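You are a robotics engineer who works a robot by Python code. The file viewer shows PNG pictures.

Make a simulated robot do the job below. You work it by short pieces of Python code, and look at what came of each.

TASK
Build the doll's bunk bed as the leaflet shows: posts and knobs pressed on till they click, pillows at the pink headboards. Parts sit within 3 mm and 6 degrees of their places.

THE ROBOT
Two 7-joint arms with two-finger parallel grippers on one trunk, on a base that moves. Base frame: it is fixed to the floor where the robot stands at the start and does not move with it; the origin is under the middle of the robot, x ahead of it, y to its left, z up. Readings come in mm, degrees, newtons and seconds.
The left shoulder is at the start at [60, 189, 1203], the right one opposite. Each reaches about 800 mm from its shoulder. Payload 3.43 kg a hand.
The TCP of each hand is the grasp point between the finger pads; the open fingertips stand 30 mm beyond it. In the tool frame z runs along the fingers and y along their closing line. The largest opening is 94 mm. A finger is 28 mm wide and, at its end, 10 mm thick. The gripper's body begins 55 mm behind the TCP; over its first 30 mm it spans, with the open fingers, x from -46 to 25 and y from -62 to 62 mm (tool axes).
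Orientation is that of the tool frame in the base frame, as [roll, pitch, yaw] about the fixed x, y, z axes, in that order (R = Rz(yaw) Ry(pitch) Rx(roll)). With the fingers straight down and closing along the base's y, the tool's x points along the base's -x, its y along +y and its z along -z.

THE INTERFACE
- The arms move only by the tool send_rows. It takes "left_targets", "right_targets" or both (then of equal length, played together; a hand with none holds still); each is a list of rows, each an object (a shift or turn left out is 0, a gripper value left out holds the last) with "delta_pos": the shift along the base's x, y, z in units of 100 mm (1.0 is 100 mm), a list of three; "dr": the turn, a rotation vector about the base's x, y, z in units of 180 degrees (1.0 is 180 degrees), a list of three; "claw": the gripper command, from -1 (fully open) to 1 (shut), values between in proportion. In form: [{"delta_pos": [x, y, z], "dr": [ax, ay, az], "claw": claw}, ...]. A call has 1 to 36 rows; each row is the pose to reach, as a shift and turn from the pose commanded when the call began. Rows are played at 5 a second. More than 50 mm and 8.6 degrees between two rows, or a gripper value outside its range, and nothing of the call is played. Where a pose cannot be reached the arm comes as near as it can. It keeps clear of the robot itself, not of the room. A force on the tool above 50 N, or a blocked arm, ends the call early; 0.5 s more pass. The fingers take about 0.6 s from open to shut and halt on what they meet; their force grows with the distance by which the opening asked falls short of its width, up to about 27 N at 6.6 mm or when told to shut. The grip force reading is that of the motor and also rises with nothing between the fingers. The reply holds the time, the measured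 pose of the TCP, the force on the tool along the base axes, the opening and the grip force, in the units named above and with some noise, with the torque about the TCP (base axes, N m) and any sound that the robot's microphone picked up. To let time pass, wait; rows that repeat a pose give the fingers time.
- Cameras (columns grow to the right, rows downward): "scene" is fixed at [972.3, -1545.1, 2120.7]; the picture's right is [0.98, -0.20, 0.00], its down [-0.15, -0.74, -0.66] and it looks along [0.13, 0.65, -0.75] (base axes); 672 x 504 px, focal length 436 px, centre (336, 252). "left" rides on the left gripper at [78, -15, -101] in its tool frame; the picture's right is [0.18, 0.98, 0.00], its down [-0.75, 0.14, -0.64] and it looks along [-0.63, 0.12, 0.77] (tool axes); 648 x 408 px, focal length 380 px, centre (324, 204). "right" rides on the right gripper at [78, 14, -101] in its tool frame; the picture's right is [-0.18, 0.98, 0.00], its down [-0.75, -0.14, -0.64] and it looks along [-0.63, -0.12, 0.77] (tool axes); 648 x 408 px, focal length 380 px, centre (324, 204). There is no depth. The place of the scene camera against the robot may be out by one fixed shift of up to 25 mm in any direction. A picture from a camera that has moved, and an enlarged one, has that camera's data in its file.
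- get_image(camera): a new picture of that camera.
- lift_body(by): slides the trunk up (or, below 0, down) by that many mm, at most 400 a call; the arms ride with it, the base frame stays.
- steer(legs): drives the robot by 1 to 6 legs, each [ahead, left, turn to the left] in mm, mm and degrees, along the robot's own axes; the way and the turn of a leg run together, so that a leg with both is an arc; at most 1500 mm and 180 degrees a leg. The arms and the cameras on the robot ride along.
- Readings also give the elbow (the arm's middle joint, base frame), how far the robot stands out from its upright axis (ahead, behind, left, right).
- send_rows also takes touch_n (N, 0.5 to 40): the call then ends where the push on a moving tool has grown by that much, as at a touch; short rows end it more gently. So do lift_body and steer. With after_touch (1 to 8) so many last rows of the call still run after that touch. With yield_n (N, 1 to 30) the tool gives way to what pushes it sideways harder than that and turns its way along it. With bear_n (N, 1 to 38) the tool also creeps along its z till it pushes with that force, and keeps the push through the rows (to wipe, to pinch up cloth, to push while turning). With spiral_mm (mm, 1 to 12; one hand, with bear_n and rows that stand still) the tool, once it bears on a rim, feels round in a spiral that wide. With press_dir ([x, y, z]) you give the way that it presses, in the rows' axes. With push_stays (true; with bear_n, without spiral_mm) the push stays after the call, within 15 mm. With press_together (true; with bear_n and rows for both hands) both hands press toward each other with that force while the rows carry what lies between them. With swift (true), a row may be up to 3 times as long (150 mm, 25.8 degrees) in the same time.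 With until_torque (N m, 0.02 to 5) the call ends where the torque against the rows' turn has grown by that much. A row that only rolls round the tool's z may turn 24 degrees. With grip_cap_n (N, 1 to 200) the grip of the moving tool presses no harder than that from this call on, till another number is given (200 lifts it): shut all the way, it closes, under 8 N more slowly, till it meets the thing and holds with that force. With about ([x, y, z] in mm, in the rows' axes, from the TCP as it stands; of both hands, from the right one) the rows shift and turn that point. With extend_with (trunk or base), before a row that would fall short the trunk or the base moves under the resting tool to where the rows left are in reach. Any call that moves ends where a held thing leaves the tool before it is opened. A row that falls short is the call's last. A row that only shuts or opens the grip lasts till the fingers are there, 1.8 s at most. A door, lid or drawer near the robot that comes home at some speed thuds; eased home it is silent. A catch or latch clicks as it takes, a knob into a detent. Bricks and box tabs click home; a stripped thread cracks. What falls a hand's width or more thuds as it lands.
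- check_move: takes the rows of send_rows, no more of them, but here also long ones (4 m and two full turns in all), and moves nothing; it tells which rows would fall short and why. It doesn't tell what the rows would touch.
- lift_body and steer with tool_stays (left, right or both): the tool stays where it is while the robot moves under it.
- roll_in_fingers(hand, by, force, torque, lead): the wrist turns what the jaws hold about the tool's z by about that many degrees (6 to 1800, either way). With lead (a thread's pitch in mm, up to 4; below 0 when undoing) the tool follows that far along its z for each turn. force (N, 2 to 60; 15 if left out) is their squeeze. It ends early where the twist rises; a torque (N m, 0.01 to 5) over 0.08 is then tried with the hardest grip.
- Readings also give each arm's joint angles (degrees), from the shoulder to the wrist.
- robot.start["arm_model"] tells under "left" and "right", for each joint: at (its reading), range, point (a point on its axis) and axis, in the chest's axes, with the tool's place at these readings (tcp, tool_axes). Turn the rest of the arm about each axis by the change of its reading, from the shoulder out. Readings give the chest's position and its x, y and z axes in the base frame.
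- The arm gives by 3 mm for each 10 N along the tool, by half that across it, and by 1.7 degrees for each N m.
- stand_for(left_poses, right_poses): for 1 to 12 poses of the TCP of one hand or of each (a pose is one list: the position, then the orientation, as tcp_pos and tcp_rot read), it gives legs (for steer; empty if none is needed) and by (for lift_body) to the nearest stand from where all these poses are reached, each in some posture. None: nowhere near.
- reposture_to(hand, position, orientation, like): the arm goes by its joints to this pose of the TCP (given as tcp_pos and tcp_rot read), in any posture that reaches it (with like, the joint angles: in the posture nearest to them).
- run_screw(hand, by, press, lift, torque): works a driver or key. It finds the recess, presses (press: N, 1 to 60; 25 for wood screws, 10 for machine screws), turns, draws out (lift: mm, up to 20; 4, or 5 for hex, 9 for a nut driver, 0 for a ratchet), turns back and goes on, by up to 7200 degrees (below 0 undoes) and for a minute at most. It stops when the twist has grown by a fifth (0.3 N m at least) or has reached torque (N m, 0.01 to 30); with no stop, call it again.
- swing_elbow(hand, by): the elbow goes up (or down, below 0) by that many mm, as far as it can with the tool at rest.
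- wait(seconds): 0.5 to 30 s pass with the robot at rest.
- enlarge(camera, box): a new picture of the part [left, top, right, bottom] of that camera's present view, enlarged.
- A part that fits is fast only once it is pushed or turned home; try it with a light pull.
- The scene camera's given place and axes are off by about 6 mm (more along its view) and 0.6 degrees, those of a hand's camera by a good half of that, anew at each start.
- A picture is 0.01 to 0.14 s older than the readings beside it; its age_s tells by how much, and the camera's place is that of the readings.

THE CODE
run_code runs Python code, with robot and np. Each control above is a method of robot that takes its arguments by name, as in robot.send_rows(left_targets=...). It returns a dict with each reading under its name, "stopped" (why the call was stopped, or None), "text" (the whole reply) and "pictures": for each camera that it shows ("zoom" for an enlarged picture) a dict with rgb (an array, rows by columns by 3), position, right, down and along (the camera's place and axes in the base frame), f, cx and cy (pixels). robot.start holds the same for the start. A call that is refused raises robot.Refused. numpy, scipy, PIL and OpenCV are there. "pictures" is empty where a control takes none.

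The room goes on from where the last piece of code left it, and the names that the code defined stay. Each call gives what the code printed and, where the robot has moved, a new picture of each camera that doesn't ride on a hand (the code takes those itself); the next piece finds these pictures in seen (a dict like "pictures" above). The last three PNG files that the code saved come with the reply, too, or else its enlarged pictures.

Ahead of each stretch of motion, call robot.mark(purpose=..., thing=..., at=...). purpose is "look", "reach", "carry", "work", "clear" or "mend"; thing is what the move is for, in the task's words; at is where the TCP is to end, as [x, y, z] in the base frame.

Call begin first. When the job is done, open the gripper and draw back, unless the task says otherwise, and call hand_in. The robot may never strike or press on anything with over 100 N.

Request:
begin()

```text
The code runs in /workdir/runs/start0.
time_s: 0.0
left_tcp_pos: [238.6, 500.1, 989.5]
left_tcp_rot: [-180.0, 0.0, 180.0]
left_ft_force: [-0.3, 0.5, 0.1]
left_ft_torque: [-0.01, -0.02, 0.01]
left_gripper_width: 93.8
left_gripper_force: 0.0
left_joint angles: [60.2, 22.2, 28.8, 102.4, 0.0, 26.6, -60.2]
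left_elbow: [164.3, 364.6, 1423.4]
right_tcp_pos: [317.6, -143.1, 1022.1]
right_tcp_rot: [-179.9, 0.1, -180.0]
right_ft_force: [-0.7, -0.7, 0.3]
right_ft_torque: [0.0, -0.03, 0.03]
right_gripper_width: 94.1
right_gripper_force: 0.1
right_joint angles: [-9.8, 11.3, 20.8, 129.8, 0.0, 18.1, 9.8]
right_elbow: [201.5, -163.6, 1475.6]
trunk travel left (down, up): [-775.0, 215.0]
robot x, y, heading: [-1.3, 4.3, -0.1]
stands out: [365.0, 230.0, 562.0, 263.0]
chest position: [1.1, 1.6, 1202.8]
chest axes: [[1.0, 0.0, -0.0008], [0.0, 1.0, -0.0011], [0.0008, 0.0011, 1.0]]
at 0 s; pictures: scene
```

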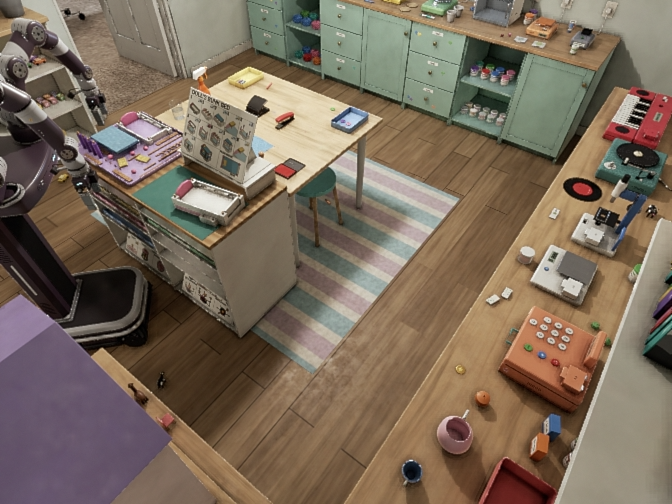

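```python
from PIL import Image
import os
print(robot.start.keys())
print(robot.start['text'])
def save(p,name):
    Image.fromarray(p['rgb']).save(name)
z=robot.enlarge(camera='scene',box=[170,75,282,195]); 
print({k:v for k,v in z['pictures']['zoom'].items() if k!='rgb'}, z['pictures']['zoom']['rgb'].shape)
save(z['pictures']['zoom'],'leaf.png')
z=robot.enlarge(camera='scene',box=[70,100,190,190]); save(z['pictures']['zoom'],'tray.png')
z=robot.enlarge(camera='scene',box=[140,155,260,245]); save(z['pictures']['zoom'],'bed.png')
```

```text
dict_keys(['stopped', 'text', 'time_s', 'left_tcp_pos', 'left_tcp_rot', 'left_ft_force', 'left_ft_torque', 'left_gripper_width', 'left_gripper_force', 'left_joint angles', 'left_elbow', 'right_tcp_pos', 'right_tcp_rot', 'right_ft_force', 'right_ft_torque', 'right_gripper_width', 'right_gripper_force', 'right_joint angles', 'right_elbow', 'trunk travel left (down, up)', 'robot x, y, heading', 'stands out', 'chest position', 'chest axes', 'pictures', 'arm_model'])
time_s: 0.0
left_tcp_pos: [238.6, 500.1, 989.5]
left_tcp_rot: [-180.0, 0.0, 180.0]
left_ft_force: [-0.3, 0.5, 0.1]
left_ft_torque: [-0.01, -0.02, 0.01]
left_gripper_width: 93.8
left_gripper_force: 0.0
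left_joint angles: [60.2, 22.2, 28.8, 102.4, 0.0, 26.6, -60.2]
left_elbow: [164.3, 364.6, 1423.4]
right_tcp_pos: [317.6, -143.1, 1022.1]
right_tcp_rot: [-179.9, 0.1, -180.0]
right_ft_force: [-0.7, -0.7, 0.3]
right_ft_torque: [0.0, -0.03, 0.03]
right_gripper_width: 94.1
right_gripper_force: 0.1
right_joint angles: [-9.8, 11.3, 20.8, 129.8, 0.0, 18.1, 9.8]
right_elbow: [201.5, -163.6, 1475.6]
trunk travel left (down, up): [-775.0, 215.0]
robot x, y, heading: [-1.3, 4.3, -0.1]
stands out: [365.0, 230.0, 562.0, 263.0]
chest position: [1.1, 1.6, 1202.8]
chest axes: [[1.0, 0.0, -0.0008], [0.0, 1.0, -0.0011], [0.0008, 0.0011, 1.0]]
{'position': array([  972.3, -1545.1,  2120.7]), 'right': array([ 0.9793, -0.2023,  0.    ]), 'down': array([-0.152 , -0.7358, -0.6599]), 'along': array([ 0.1335,  0.6462, -0.7514]), 'f': 1829.0, 'cx': 798.0, 'cy': 743.4, 'age_s': 0.028} (504, 672, 3)
at 0 s; pictures: leaf.png, tray.png, bed.png
```

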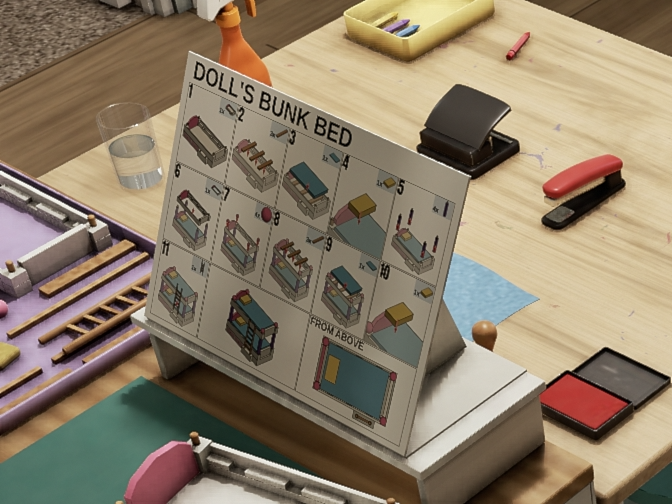

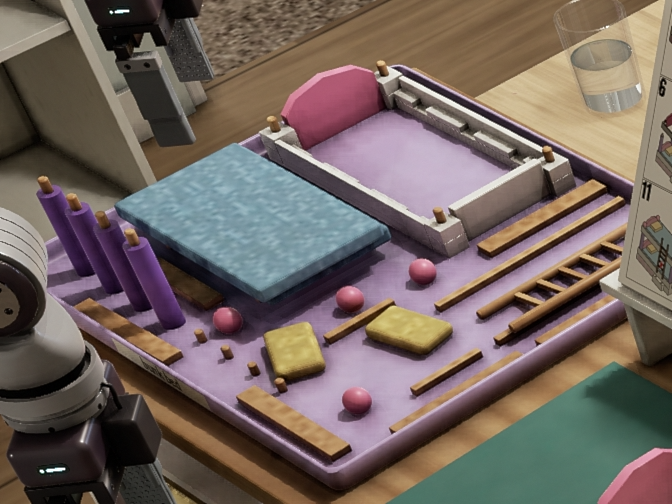

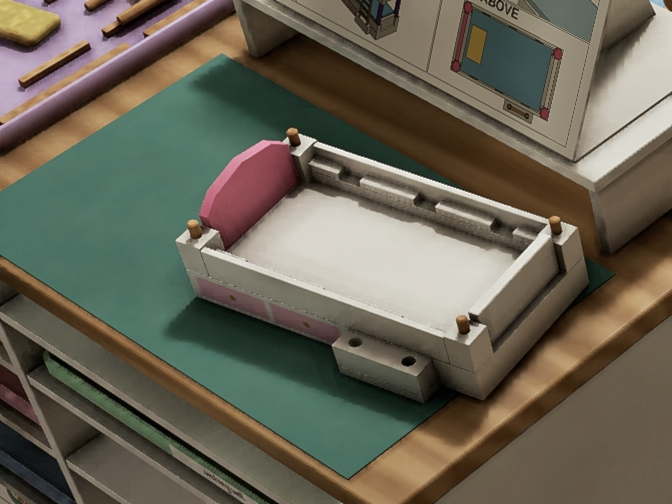

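```python
for c in ['left','right']:
    r=robot.get_image(camera=c)
    p=r['pictures'][c]
    print({k:v for k,v in p.items() if k!='rgb'})
    save(p,c+'.png')
z=robot.enlarge(camera='scene',box=[180,85,260,185]); 
im=Image.fromarray(z['pictures']['zoom']['rgb']); print(im.size)
im.resize((im.width*2,im.height*2),Image.LANCZOS).save('leaf.png')
```

```text
{'position': array([ 161.9,  484.4, 1091.5]), 'right': array([-0.1838,  0.9829, -0.0016]), 'down': array([0.7545, 0.1421, 0.6406]), 'along': array([ 0.6299,  0.1166, -0.7679]), 'f': 379.5, 'cx': 324.0, 'cy': 204.0, 'age_s': 0.029}
{'position': array([ 241.8, -127.5, 1122.9]), 'right': array([ 0.1816,  0.9834, -0.0026]), 'down': array([ 0.7544, -0.1375,  0.6419]), 'along': array([ 0.6309, -0.1186, -0.7668]), 'f': 379.5, 'cx': 324.0, 'cy': 204.0, 'age_s': 0.033}
(672, 504)
at 0 s; pictures: left.png, right.png, leaf.png
```

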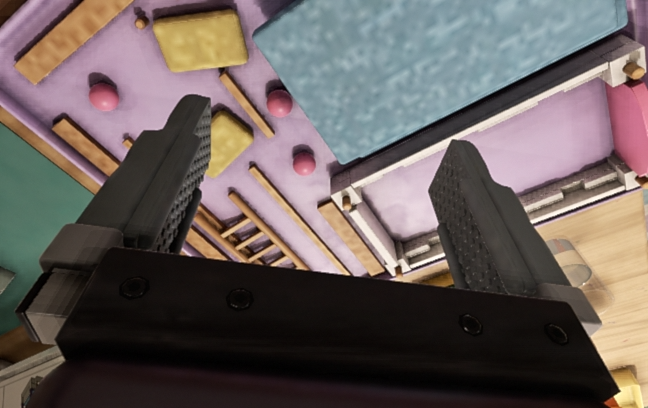

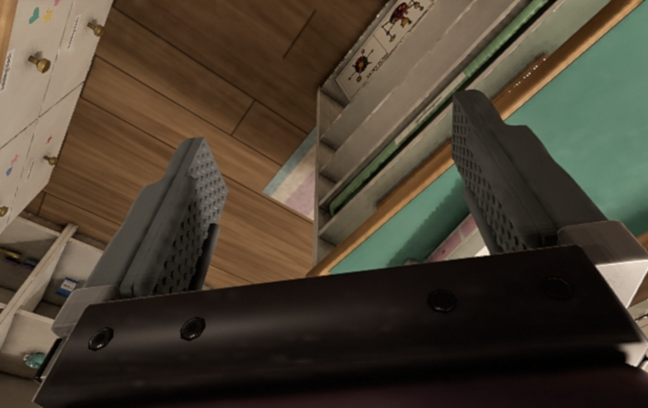

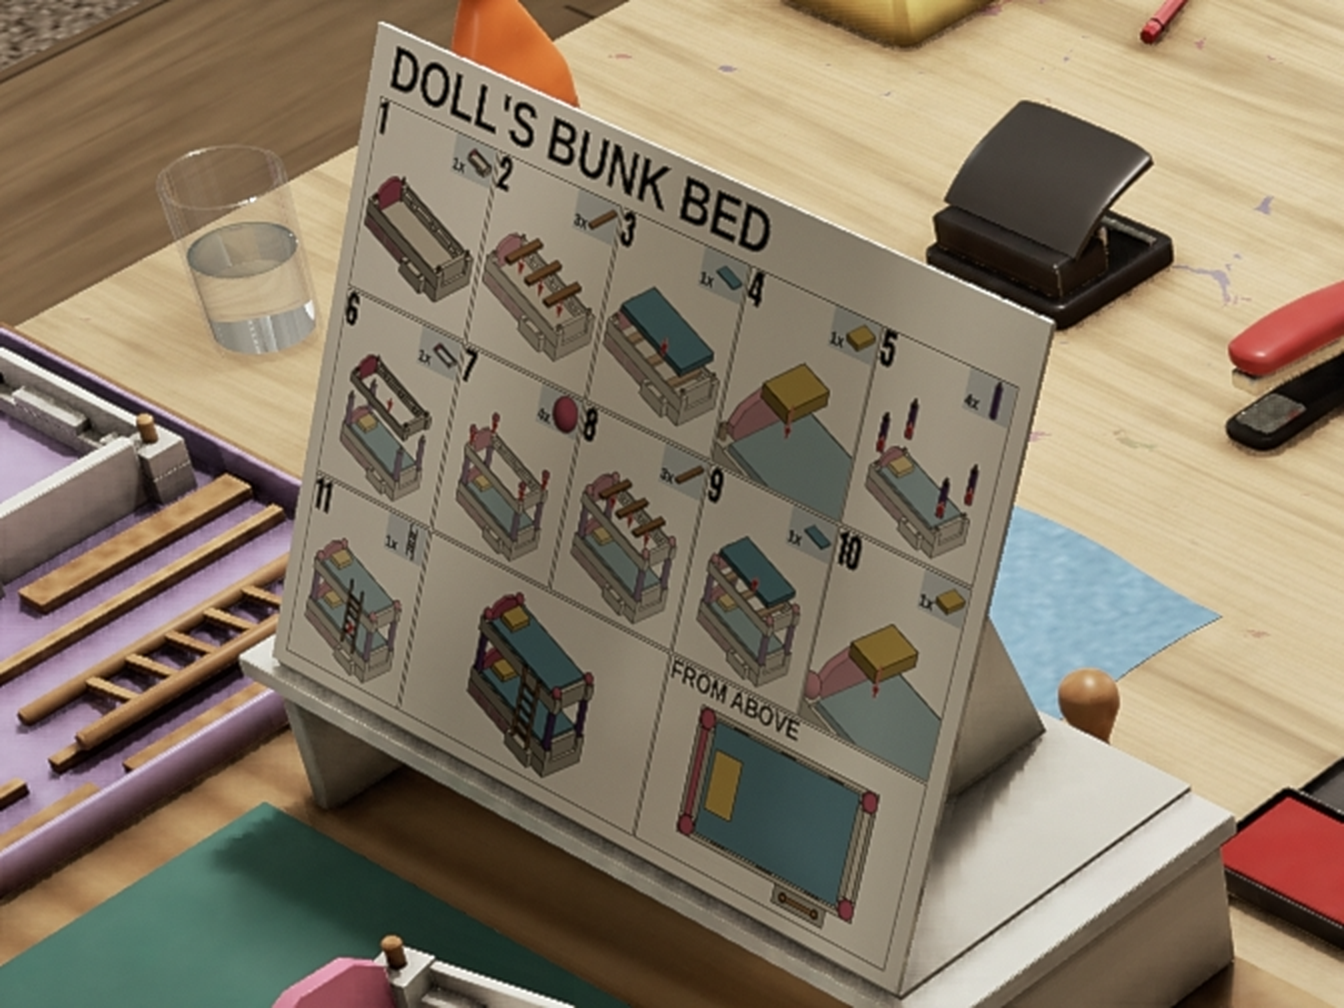

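```python
def zoom(cam,box,name=None,scale=2):
    z=robot.enlarge(camera=cam,box=box)['pictures']['zoom']
    if name:
        im=Image.fromarray(z['rgb']); im.resize((im.width*scale,im.height*scale),Image.LANCZOS).save(name)
    return z
zoom('scene',[180,88,236,130],'a.png');
zoom('scene',[180,118,236,160],'b.png');
zoom('scene',[205,135,261,177],'c.png');
```

```text
at 0 s; pictures: a.png, b.png, c.png
```

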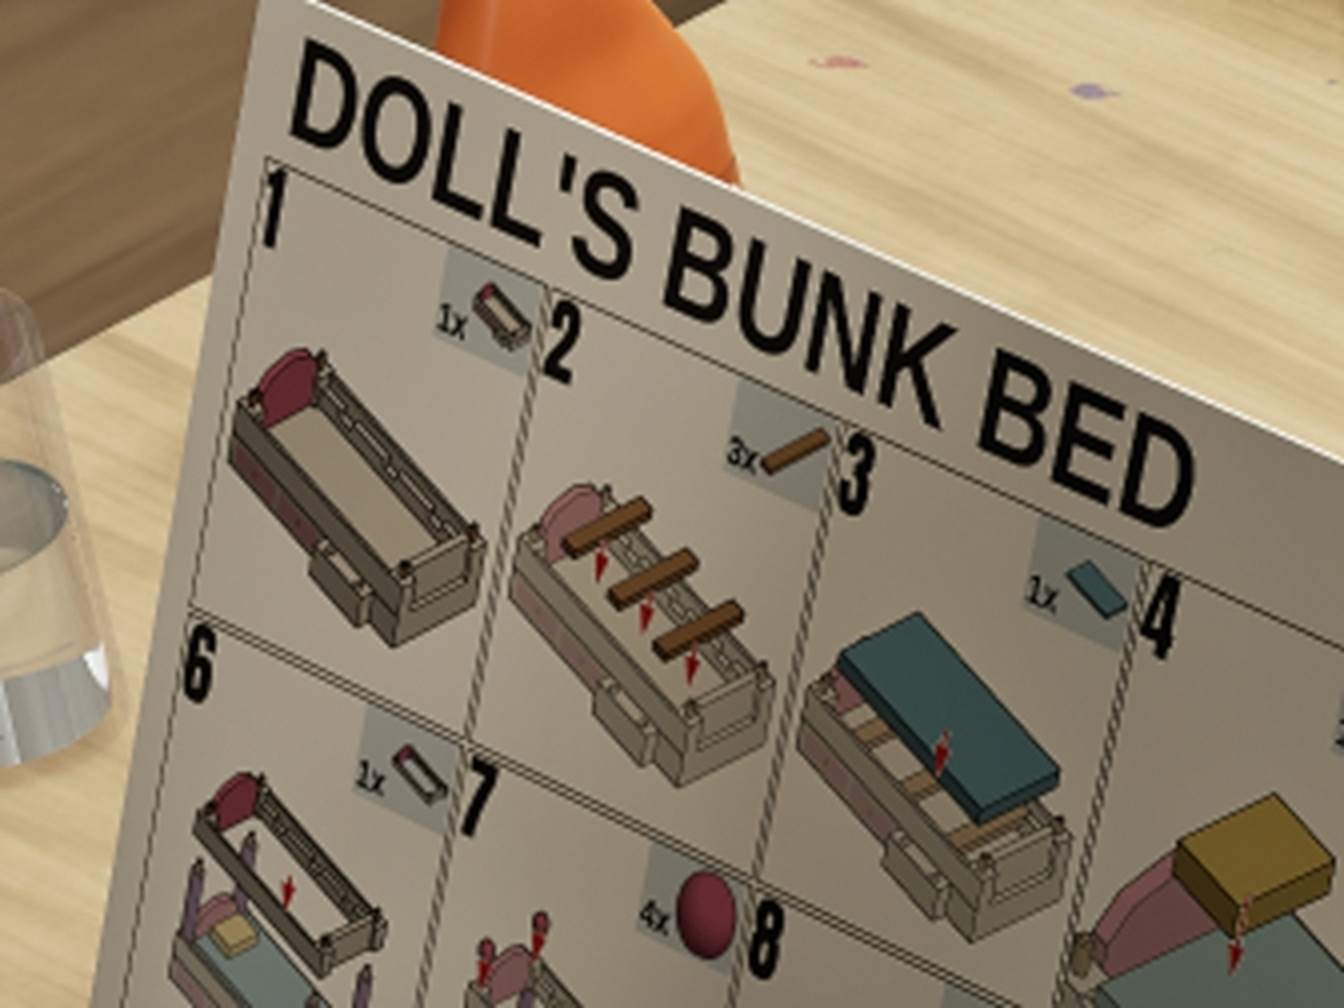

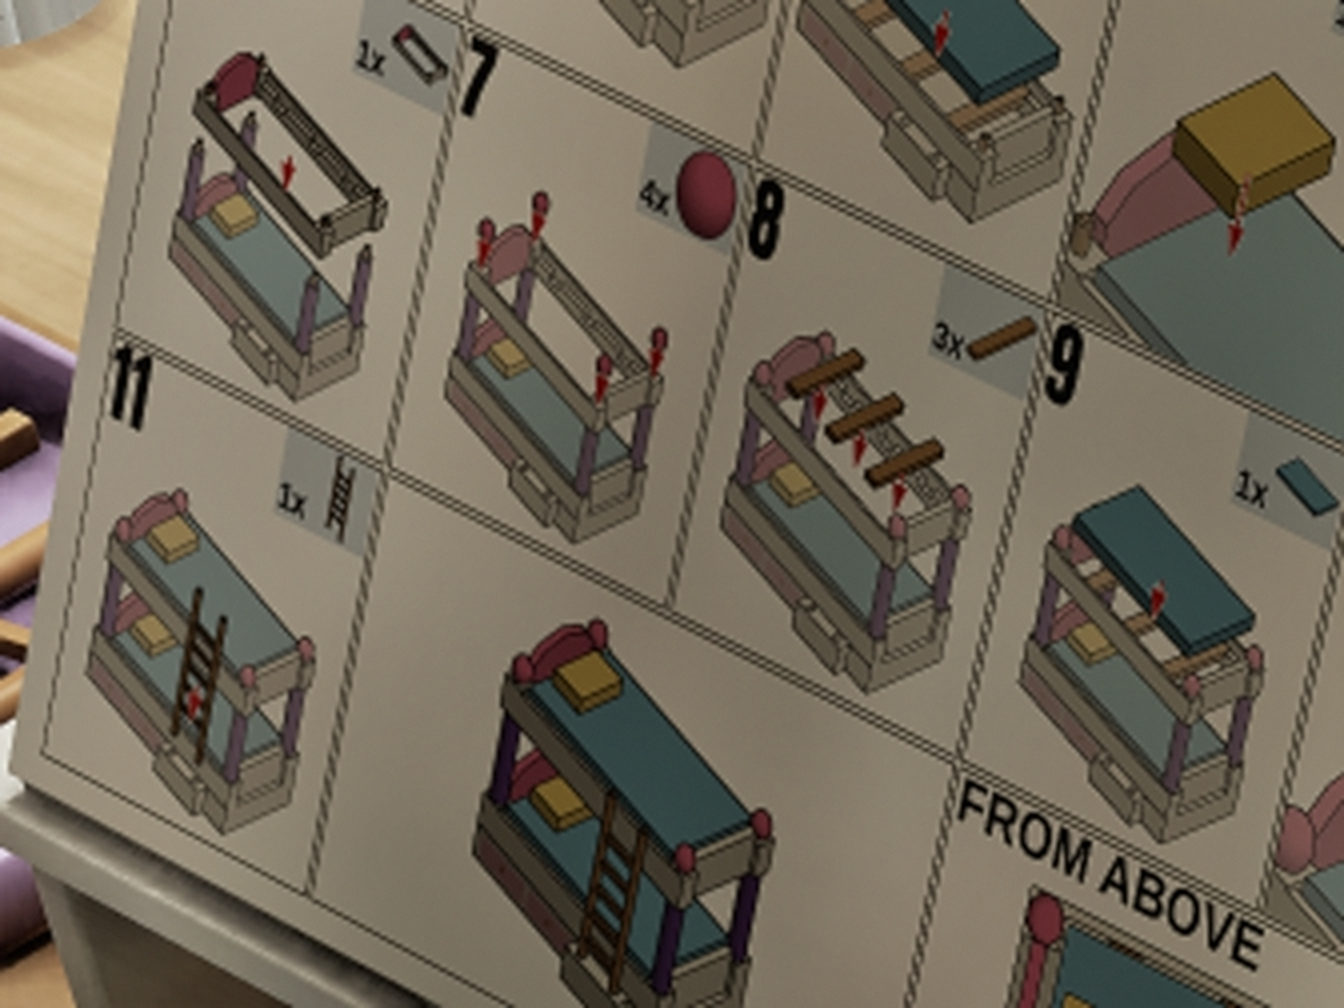

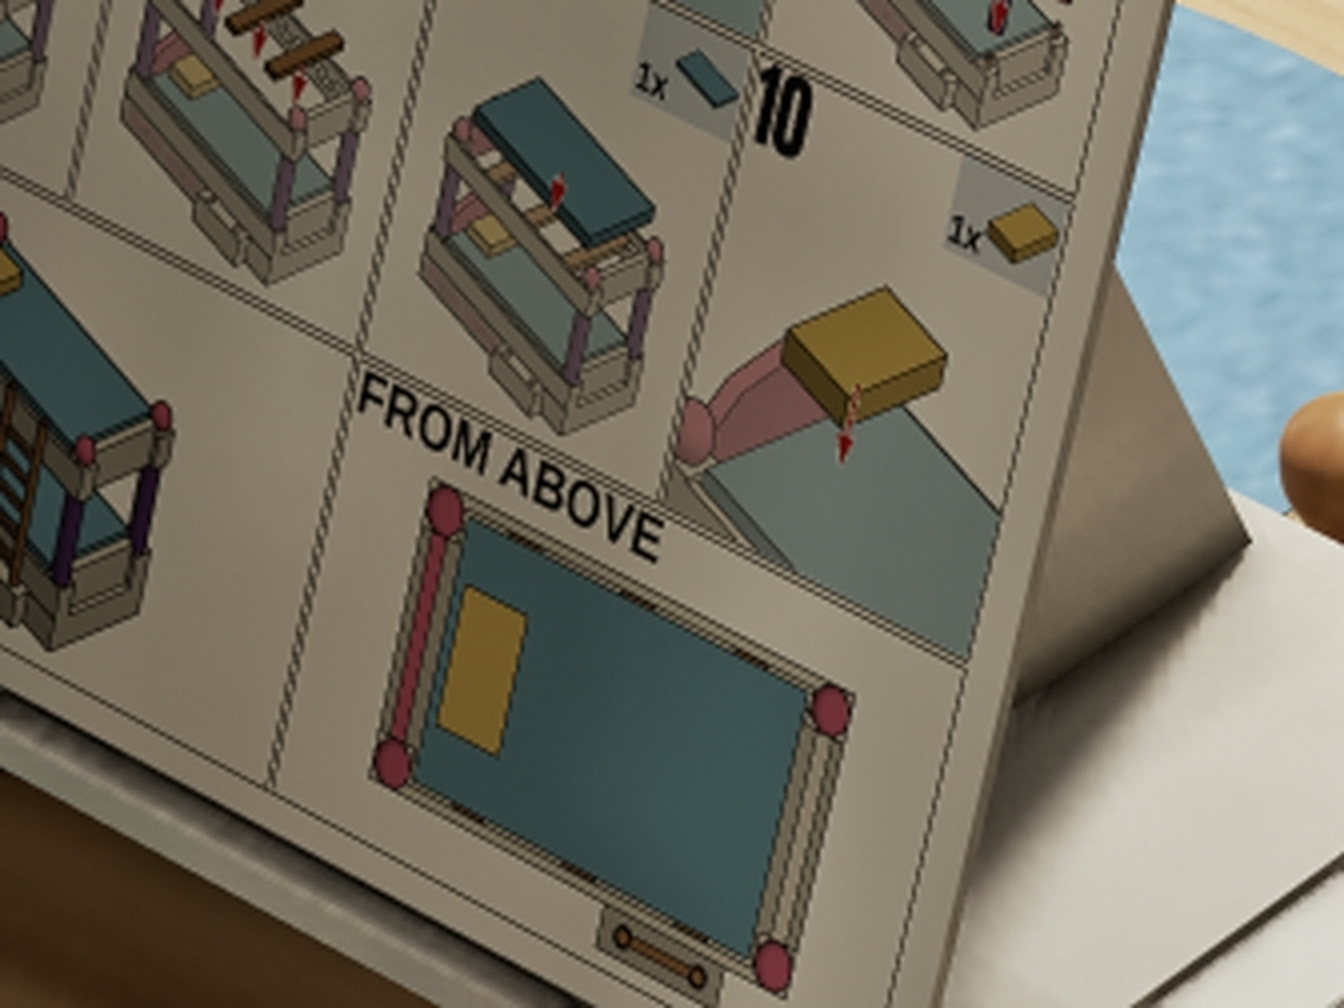

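```python
zT1=zoom('scene',[75,125,135,170],'a.png');
zT2=zoom('scene',[105,142,165,187],'b.png');
zT3=zoom('scene',[125,122,185,167],'c.png');
```

```text
at 0 s; pictures: a.png, b.png, c.png
```

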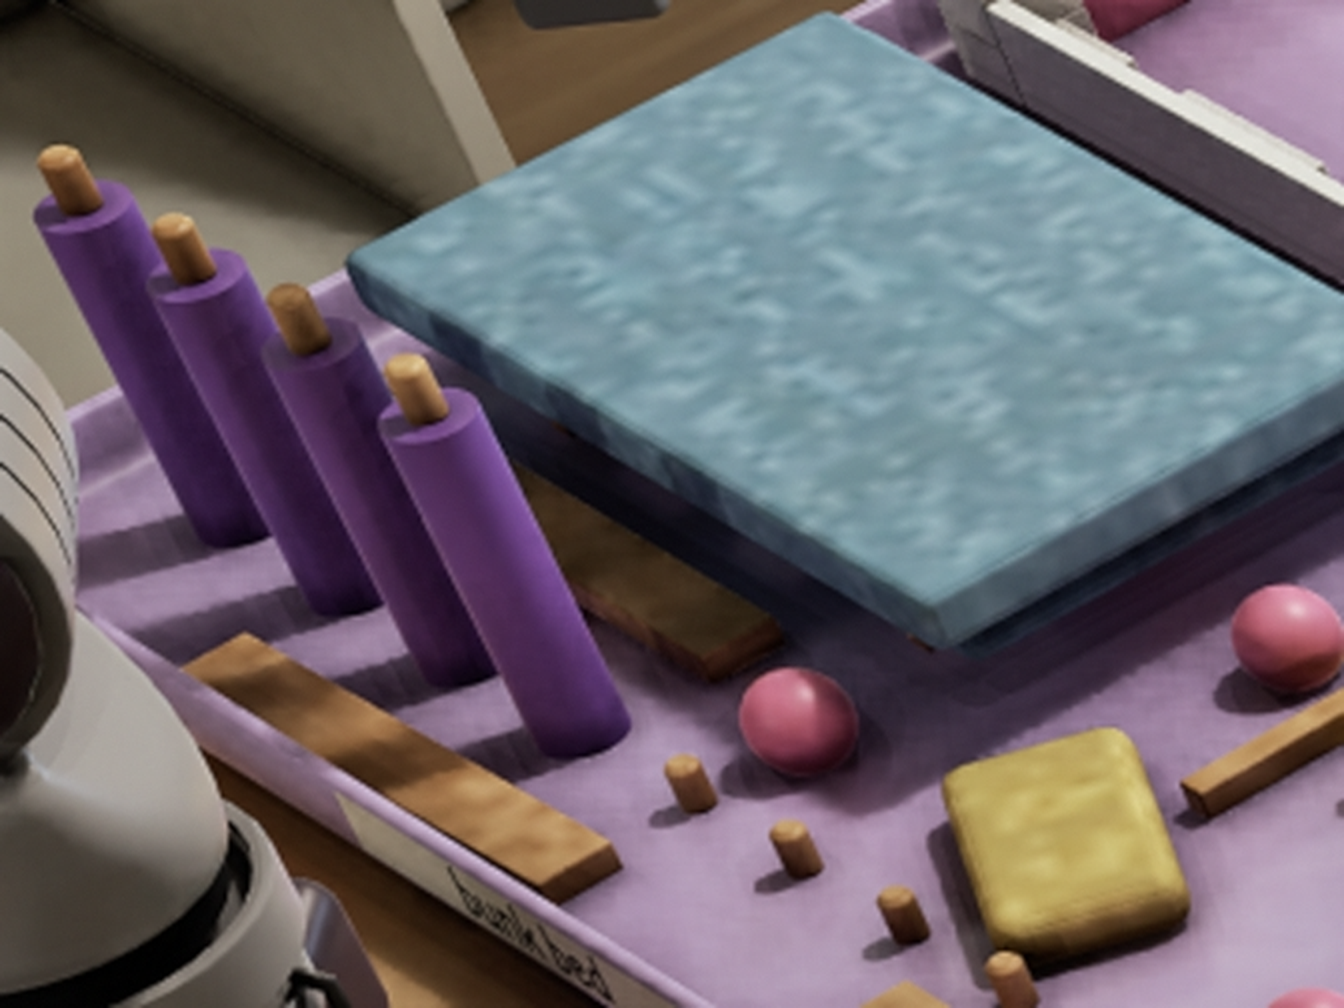

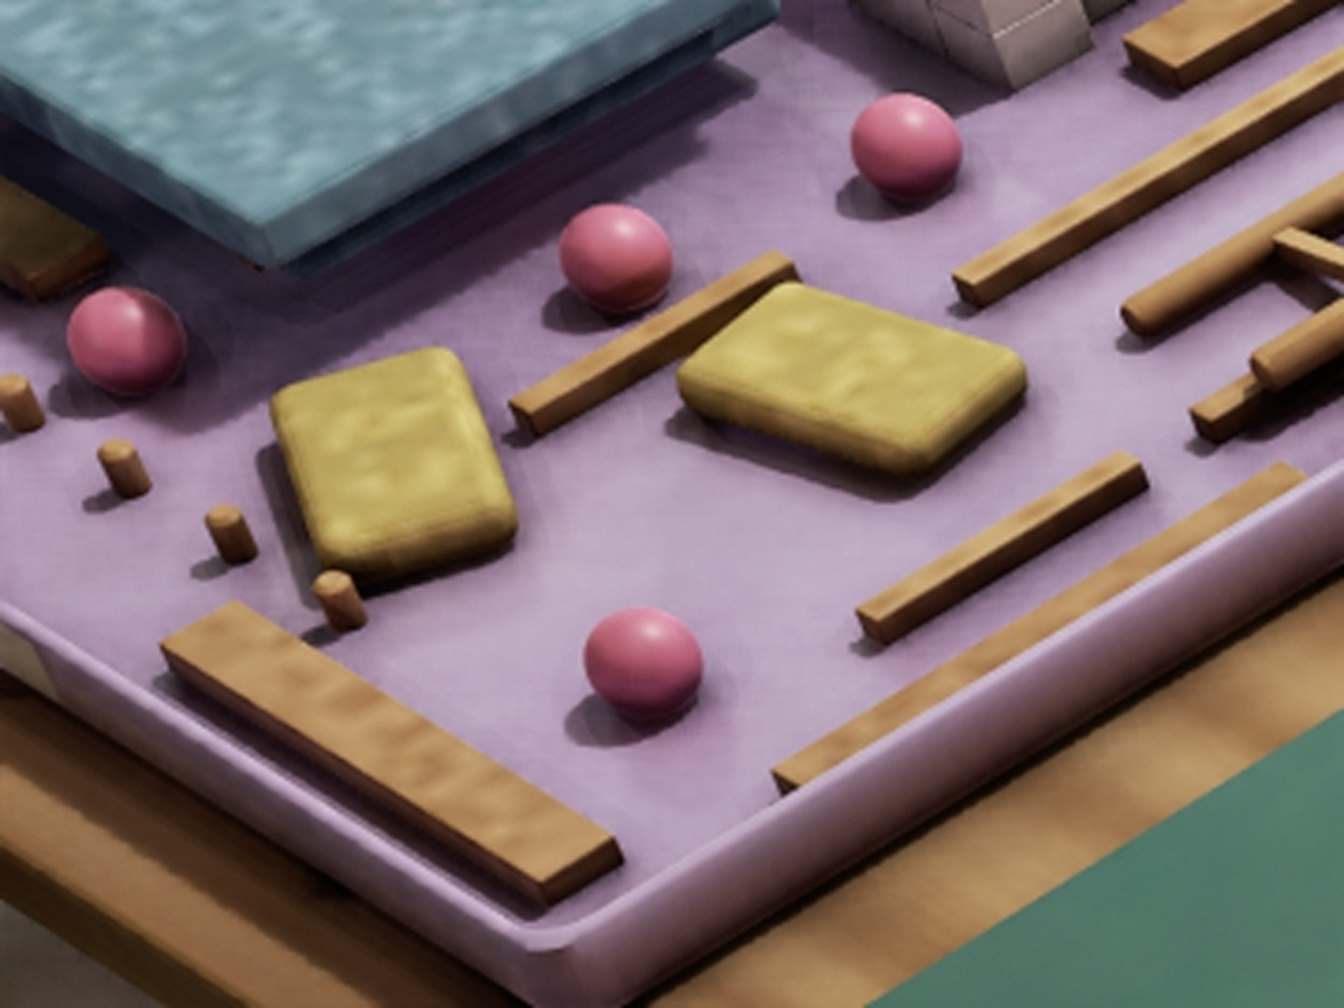

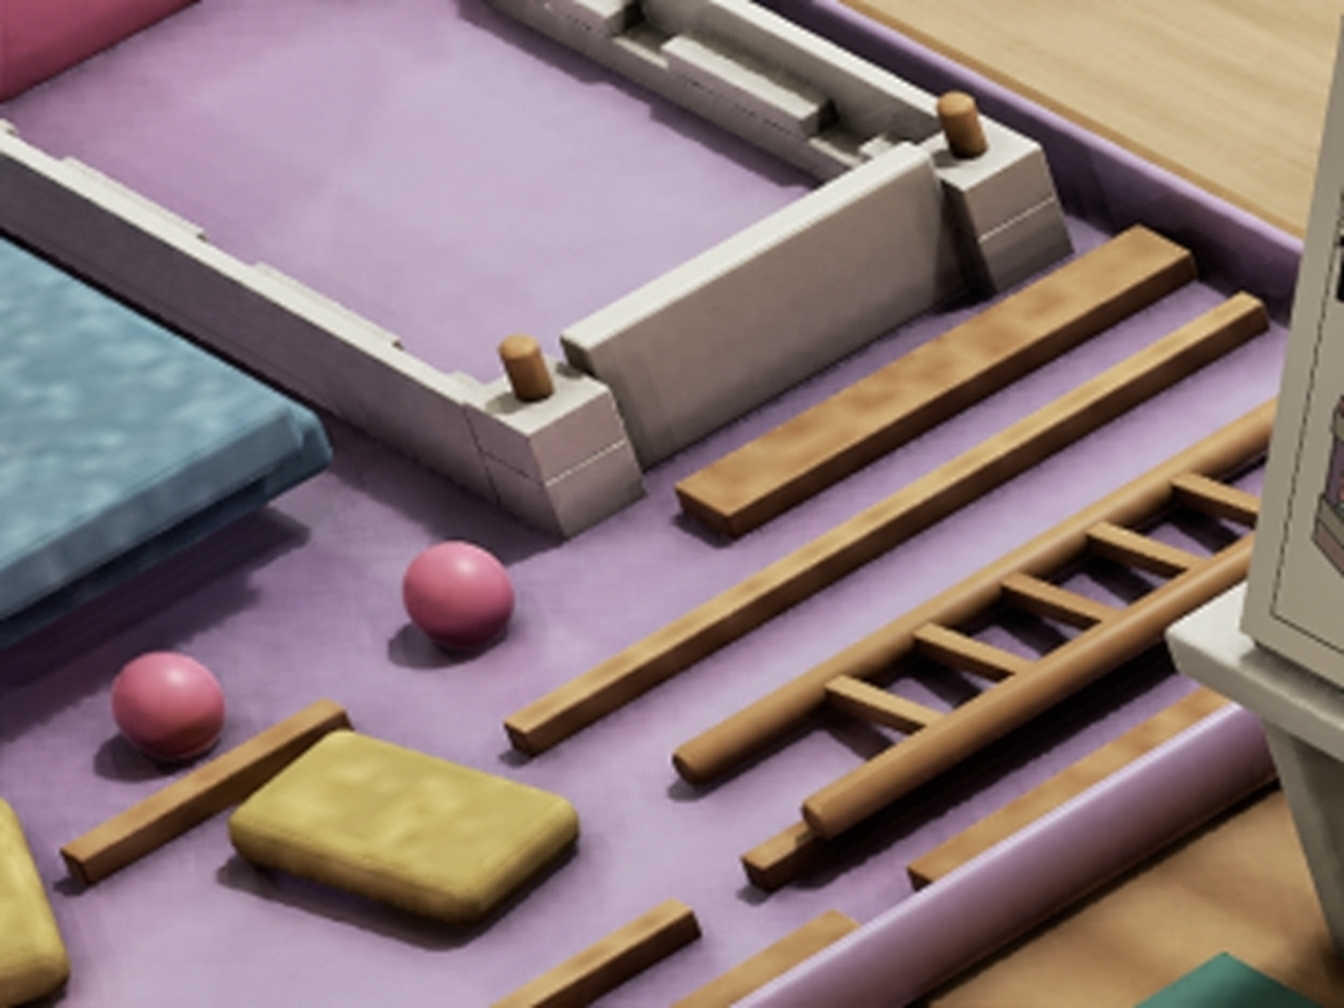

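```python
import cv2, pickle
def ray(p,u,v):
    d=np.array(p['along'])+np.array(p['right'])*(u-p['cx'])/p['f']+np.array(p['down'])*(v-p['cy'])/p['f']
    return np.array(p['position'],float), d/np.linalg.norm(d)
def onz(p,u,v,z):
    o,d=ray(p,u,v); return o+d*(z-o[2])/d[2]
def proj(p,X):
    X=np.asarray(X,float); r=X-np.array(p['position'])
    w=r@np.array(p['along'])
    return np.stack([p['cx']+p['f']*(r@np.array(p['right']))/w, p['cy']+p['f']*(r@np.array(p['down']))/w],-1)
def tri(rays):
    A=np.zeros((3,3));b=np.zeros(3)
    for o,d in rays:
        M=np.eye(3)-np.outer(d,d);A+=M;b+=M@o
    X=np.linalg.solve(A,b)
    return X,[round(float(np.linalg.norm(np.cross(X-o,d))),2) for o,d in rays]
def up(p,s=2):
    # upscaled copy with camera data to match
    q=dict(p); im=Image.fromarray(p['rgb']); q['rgb']=np.array(im.resize((im.width*s,im.height*s),Image.LANCZOS))
    q['f']=p['f']*s;q['cx']=p['cx']*s;q['cy']=p['cy']*s
    return q
def rot180(p):
    q=dict(p); h,w=p['rgb'].shape[:2]
    q['rgb']=p['rgb'][::-1,::-1].copy(); q['right']=-np.array(p['right']);q['down']=-np.array(p['down']);q['cx']=w-p['cx'];q['cy']=h-p['cy']
    return q
def hand(c,name=None,s=2,box=None):
    if box is None: p=robot.get_image(camera=c)['pictures'][c]
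    else:
        # box is given in the rotated, unscaled picture
        l,t,r,b=box
        p=robot.enlarge(camera=c,box=[648-r,408-b,648-l,408-t])['pictures']['zoom']
    p=up(rot180(p),s)
    if name: save(p,name)
    return p
np.set_printoptions(precision=1,suppress=True)
L0=hand('left','a.png')
L0a=hand('left','b.png',box=[324,204,648,408])
L0b=hand('left','c.png',box=[0,120,400,408])
print(L0a['rgb'].shape,L0a['f'],L0b['rgb'].shape)
```

```text
(816, 1296, 3) 1518.0 (816, 1296, 3)
at 0 s; pictures: a.png, b.png, c.png
```

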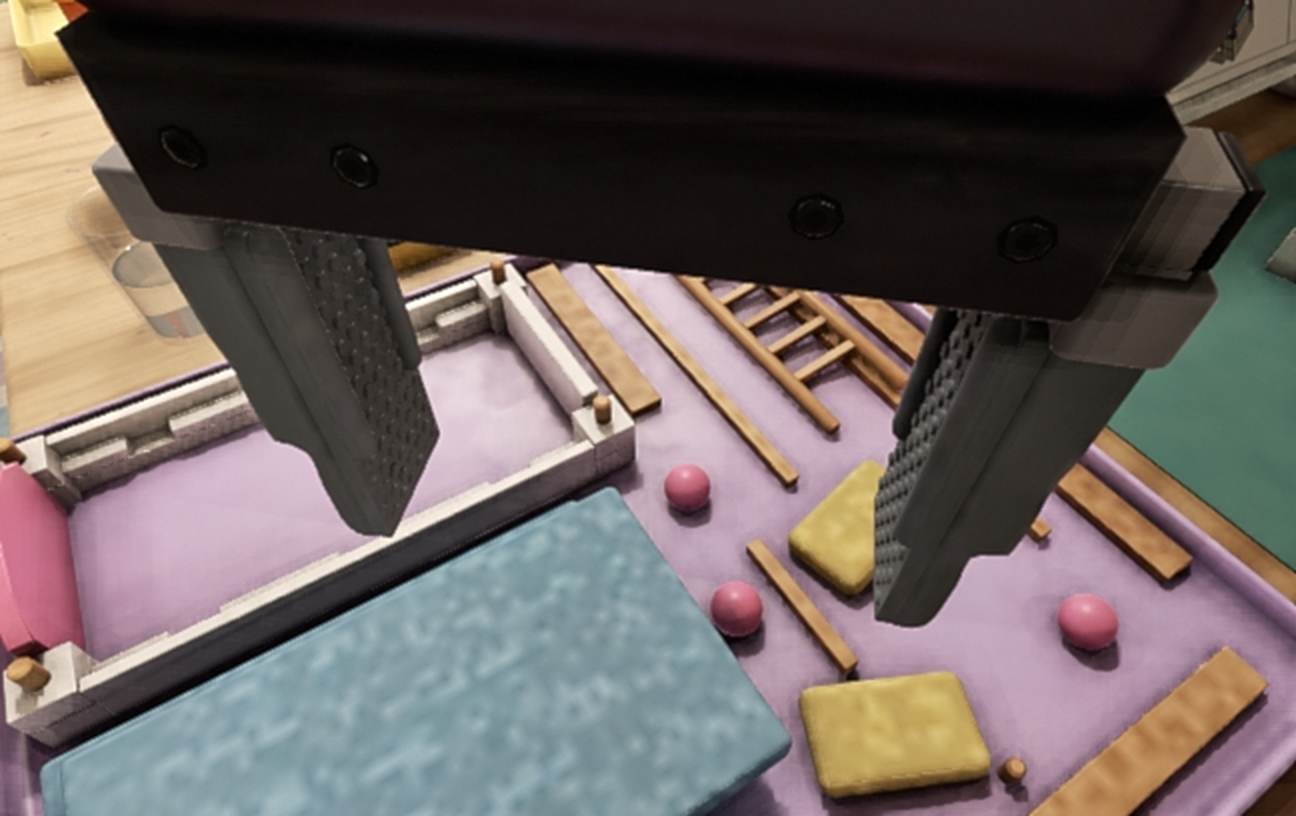

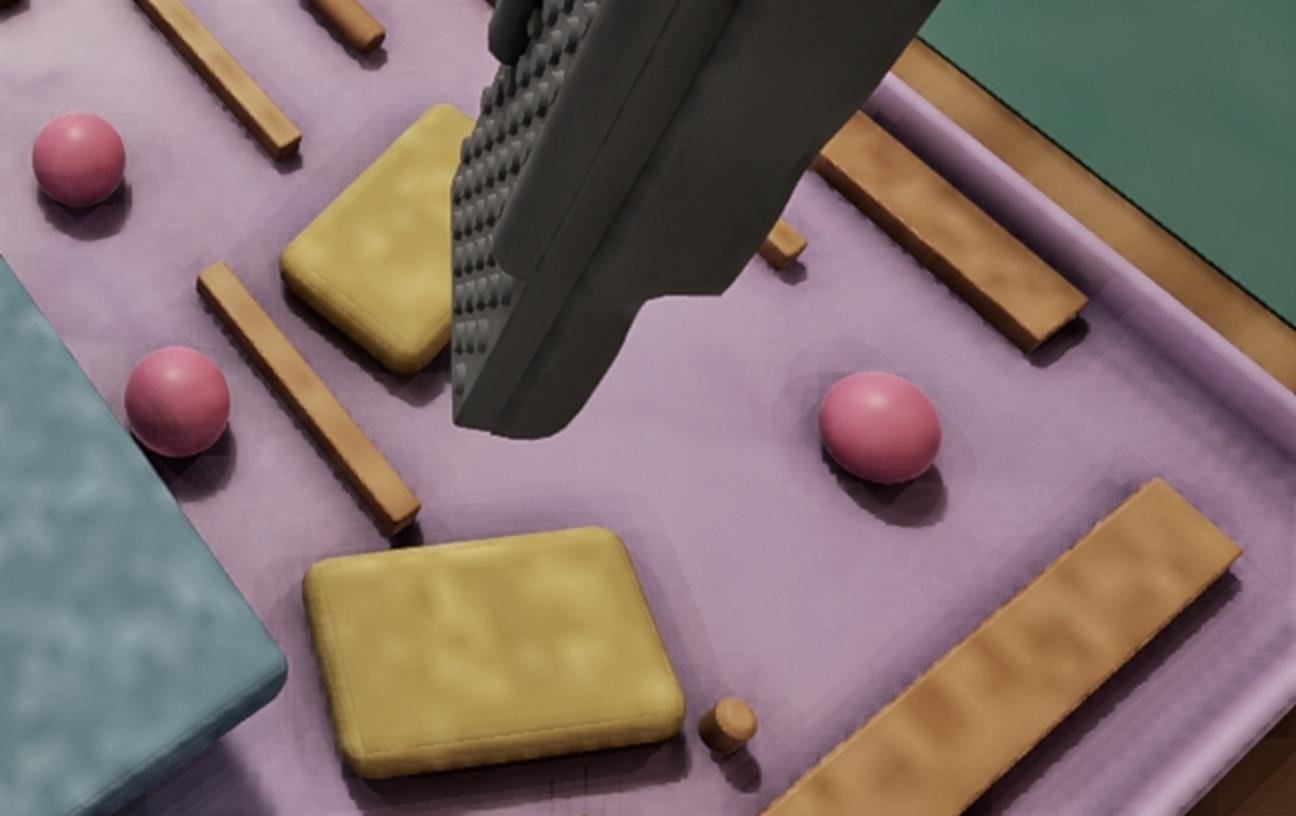

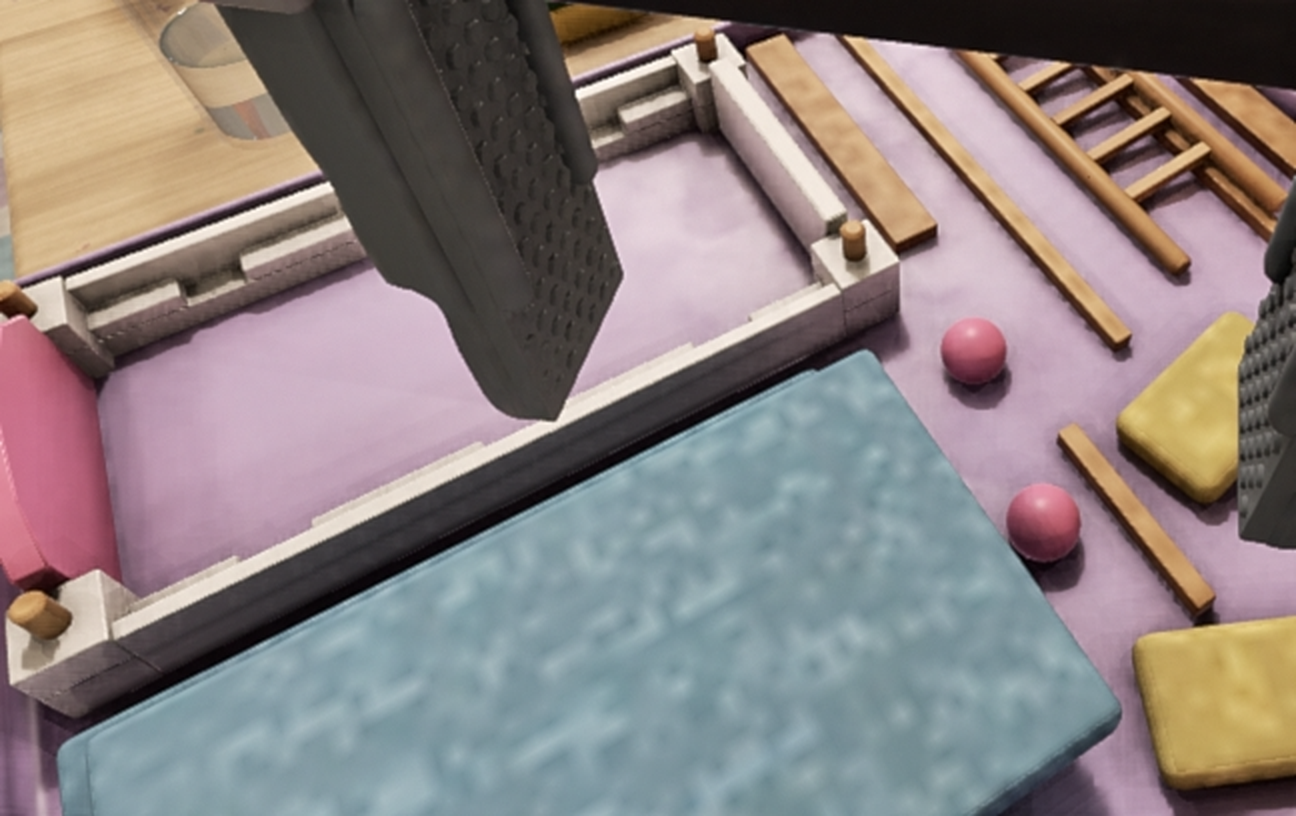

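```python
S1,S2,S3=up(zT1),up(zT2),up(zT3)
pairs={'knobA':(S2,(906,148),L0a,(79,160)),'knobB':(S2,(616,258),L0a,(177,401)),'knobC':(S2,(643,664),L0a,(880,427)),
'pegNF':(S3,(520,347),L0b,(853,229)),'pegFF':(S3,(956,103),L0b,(705,34)),
'slatc1':(S3,(677,485),L0b,(897,243)),'slatc2':(S3,(728,515),L0b,(937,226)),'dowel':(S2,(333,582),L0a,(735,717)),
'slatF1':(S2,(612,836),L0a,(1157,478)),'slatF2':(S2,(540,876),L0a,(1243,551)),'matt':(S2,(266,225),L0a,(286,662))}
for k,(a,ua,b,ub) in pairs.items():
    print(k,*tri([ray(a,*ua),ray(b,*ub)]))
```

```text
knobA [382.3 507.3 772.9] [6.67, 6.67]
knobB [320.8 475.5 775. ] [6.43, 6.43]
knobC [341.8 321.8 775.8] [5.23, 5.23]
pegNF [403.7 555.3 805.1] [6.49, 6.49]
pegFF [498.9 641.4 802.8] [6.51, 6.51]
slatc1 [428.8 545.1 770.3] [6.88, 6.88]
slatc2 [441.  531.3 769.6] [6.93, 6.93]
dowel [272.9 361.8 779. ] [5.45, 5.45]
slatF1 [340.6 264.3 774.8] [4.7, 4.7]
slatF2 [326.9 252.2 775.8] [5.1, 5.1]
matt [258.5 452.3 810.2] [6.95, 6.95]
at 0 s; pictures: none, as the robot has not moved
```

```python
SG1=up(zoom('scene',[70,85,130,130],'a.png'));
SG2=up(zoom('scene',[55,160,115,205],'b.png'));
SB=up(zoom('scene',[168,170,252,233],'c.png'));
from scipy.spatial.transform import Rotation as Rot
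def Rm(rpy): return Rot.from_euler('xyz',rpy,degrees=True).as_matrix()
for side,S in (('left',SG1),('right',SG2)):
    P=np.array(robot.start[side+'_tcp_pos']);R=Rm(robot.start[side+'_tcp_rot'])
    for y in (-47,47):
        print(side,y,proj(S,P+R@np.array([0,y,30])))
```

```text
left -47 [656.8 943.1]
left 47 [721.  705.8]
right -47 [ 837.9 1150.1]
right 47 [924.3 785.8]
at 0 s; pictures: a.png, b.png, c.png
```

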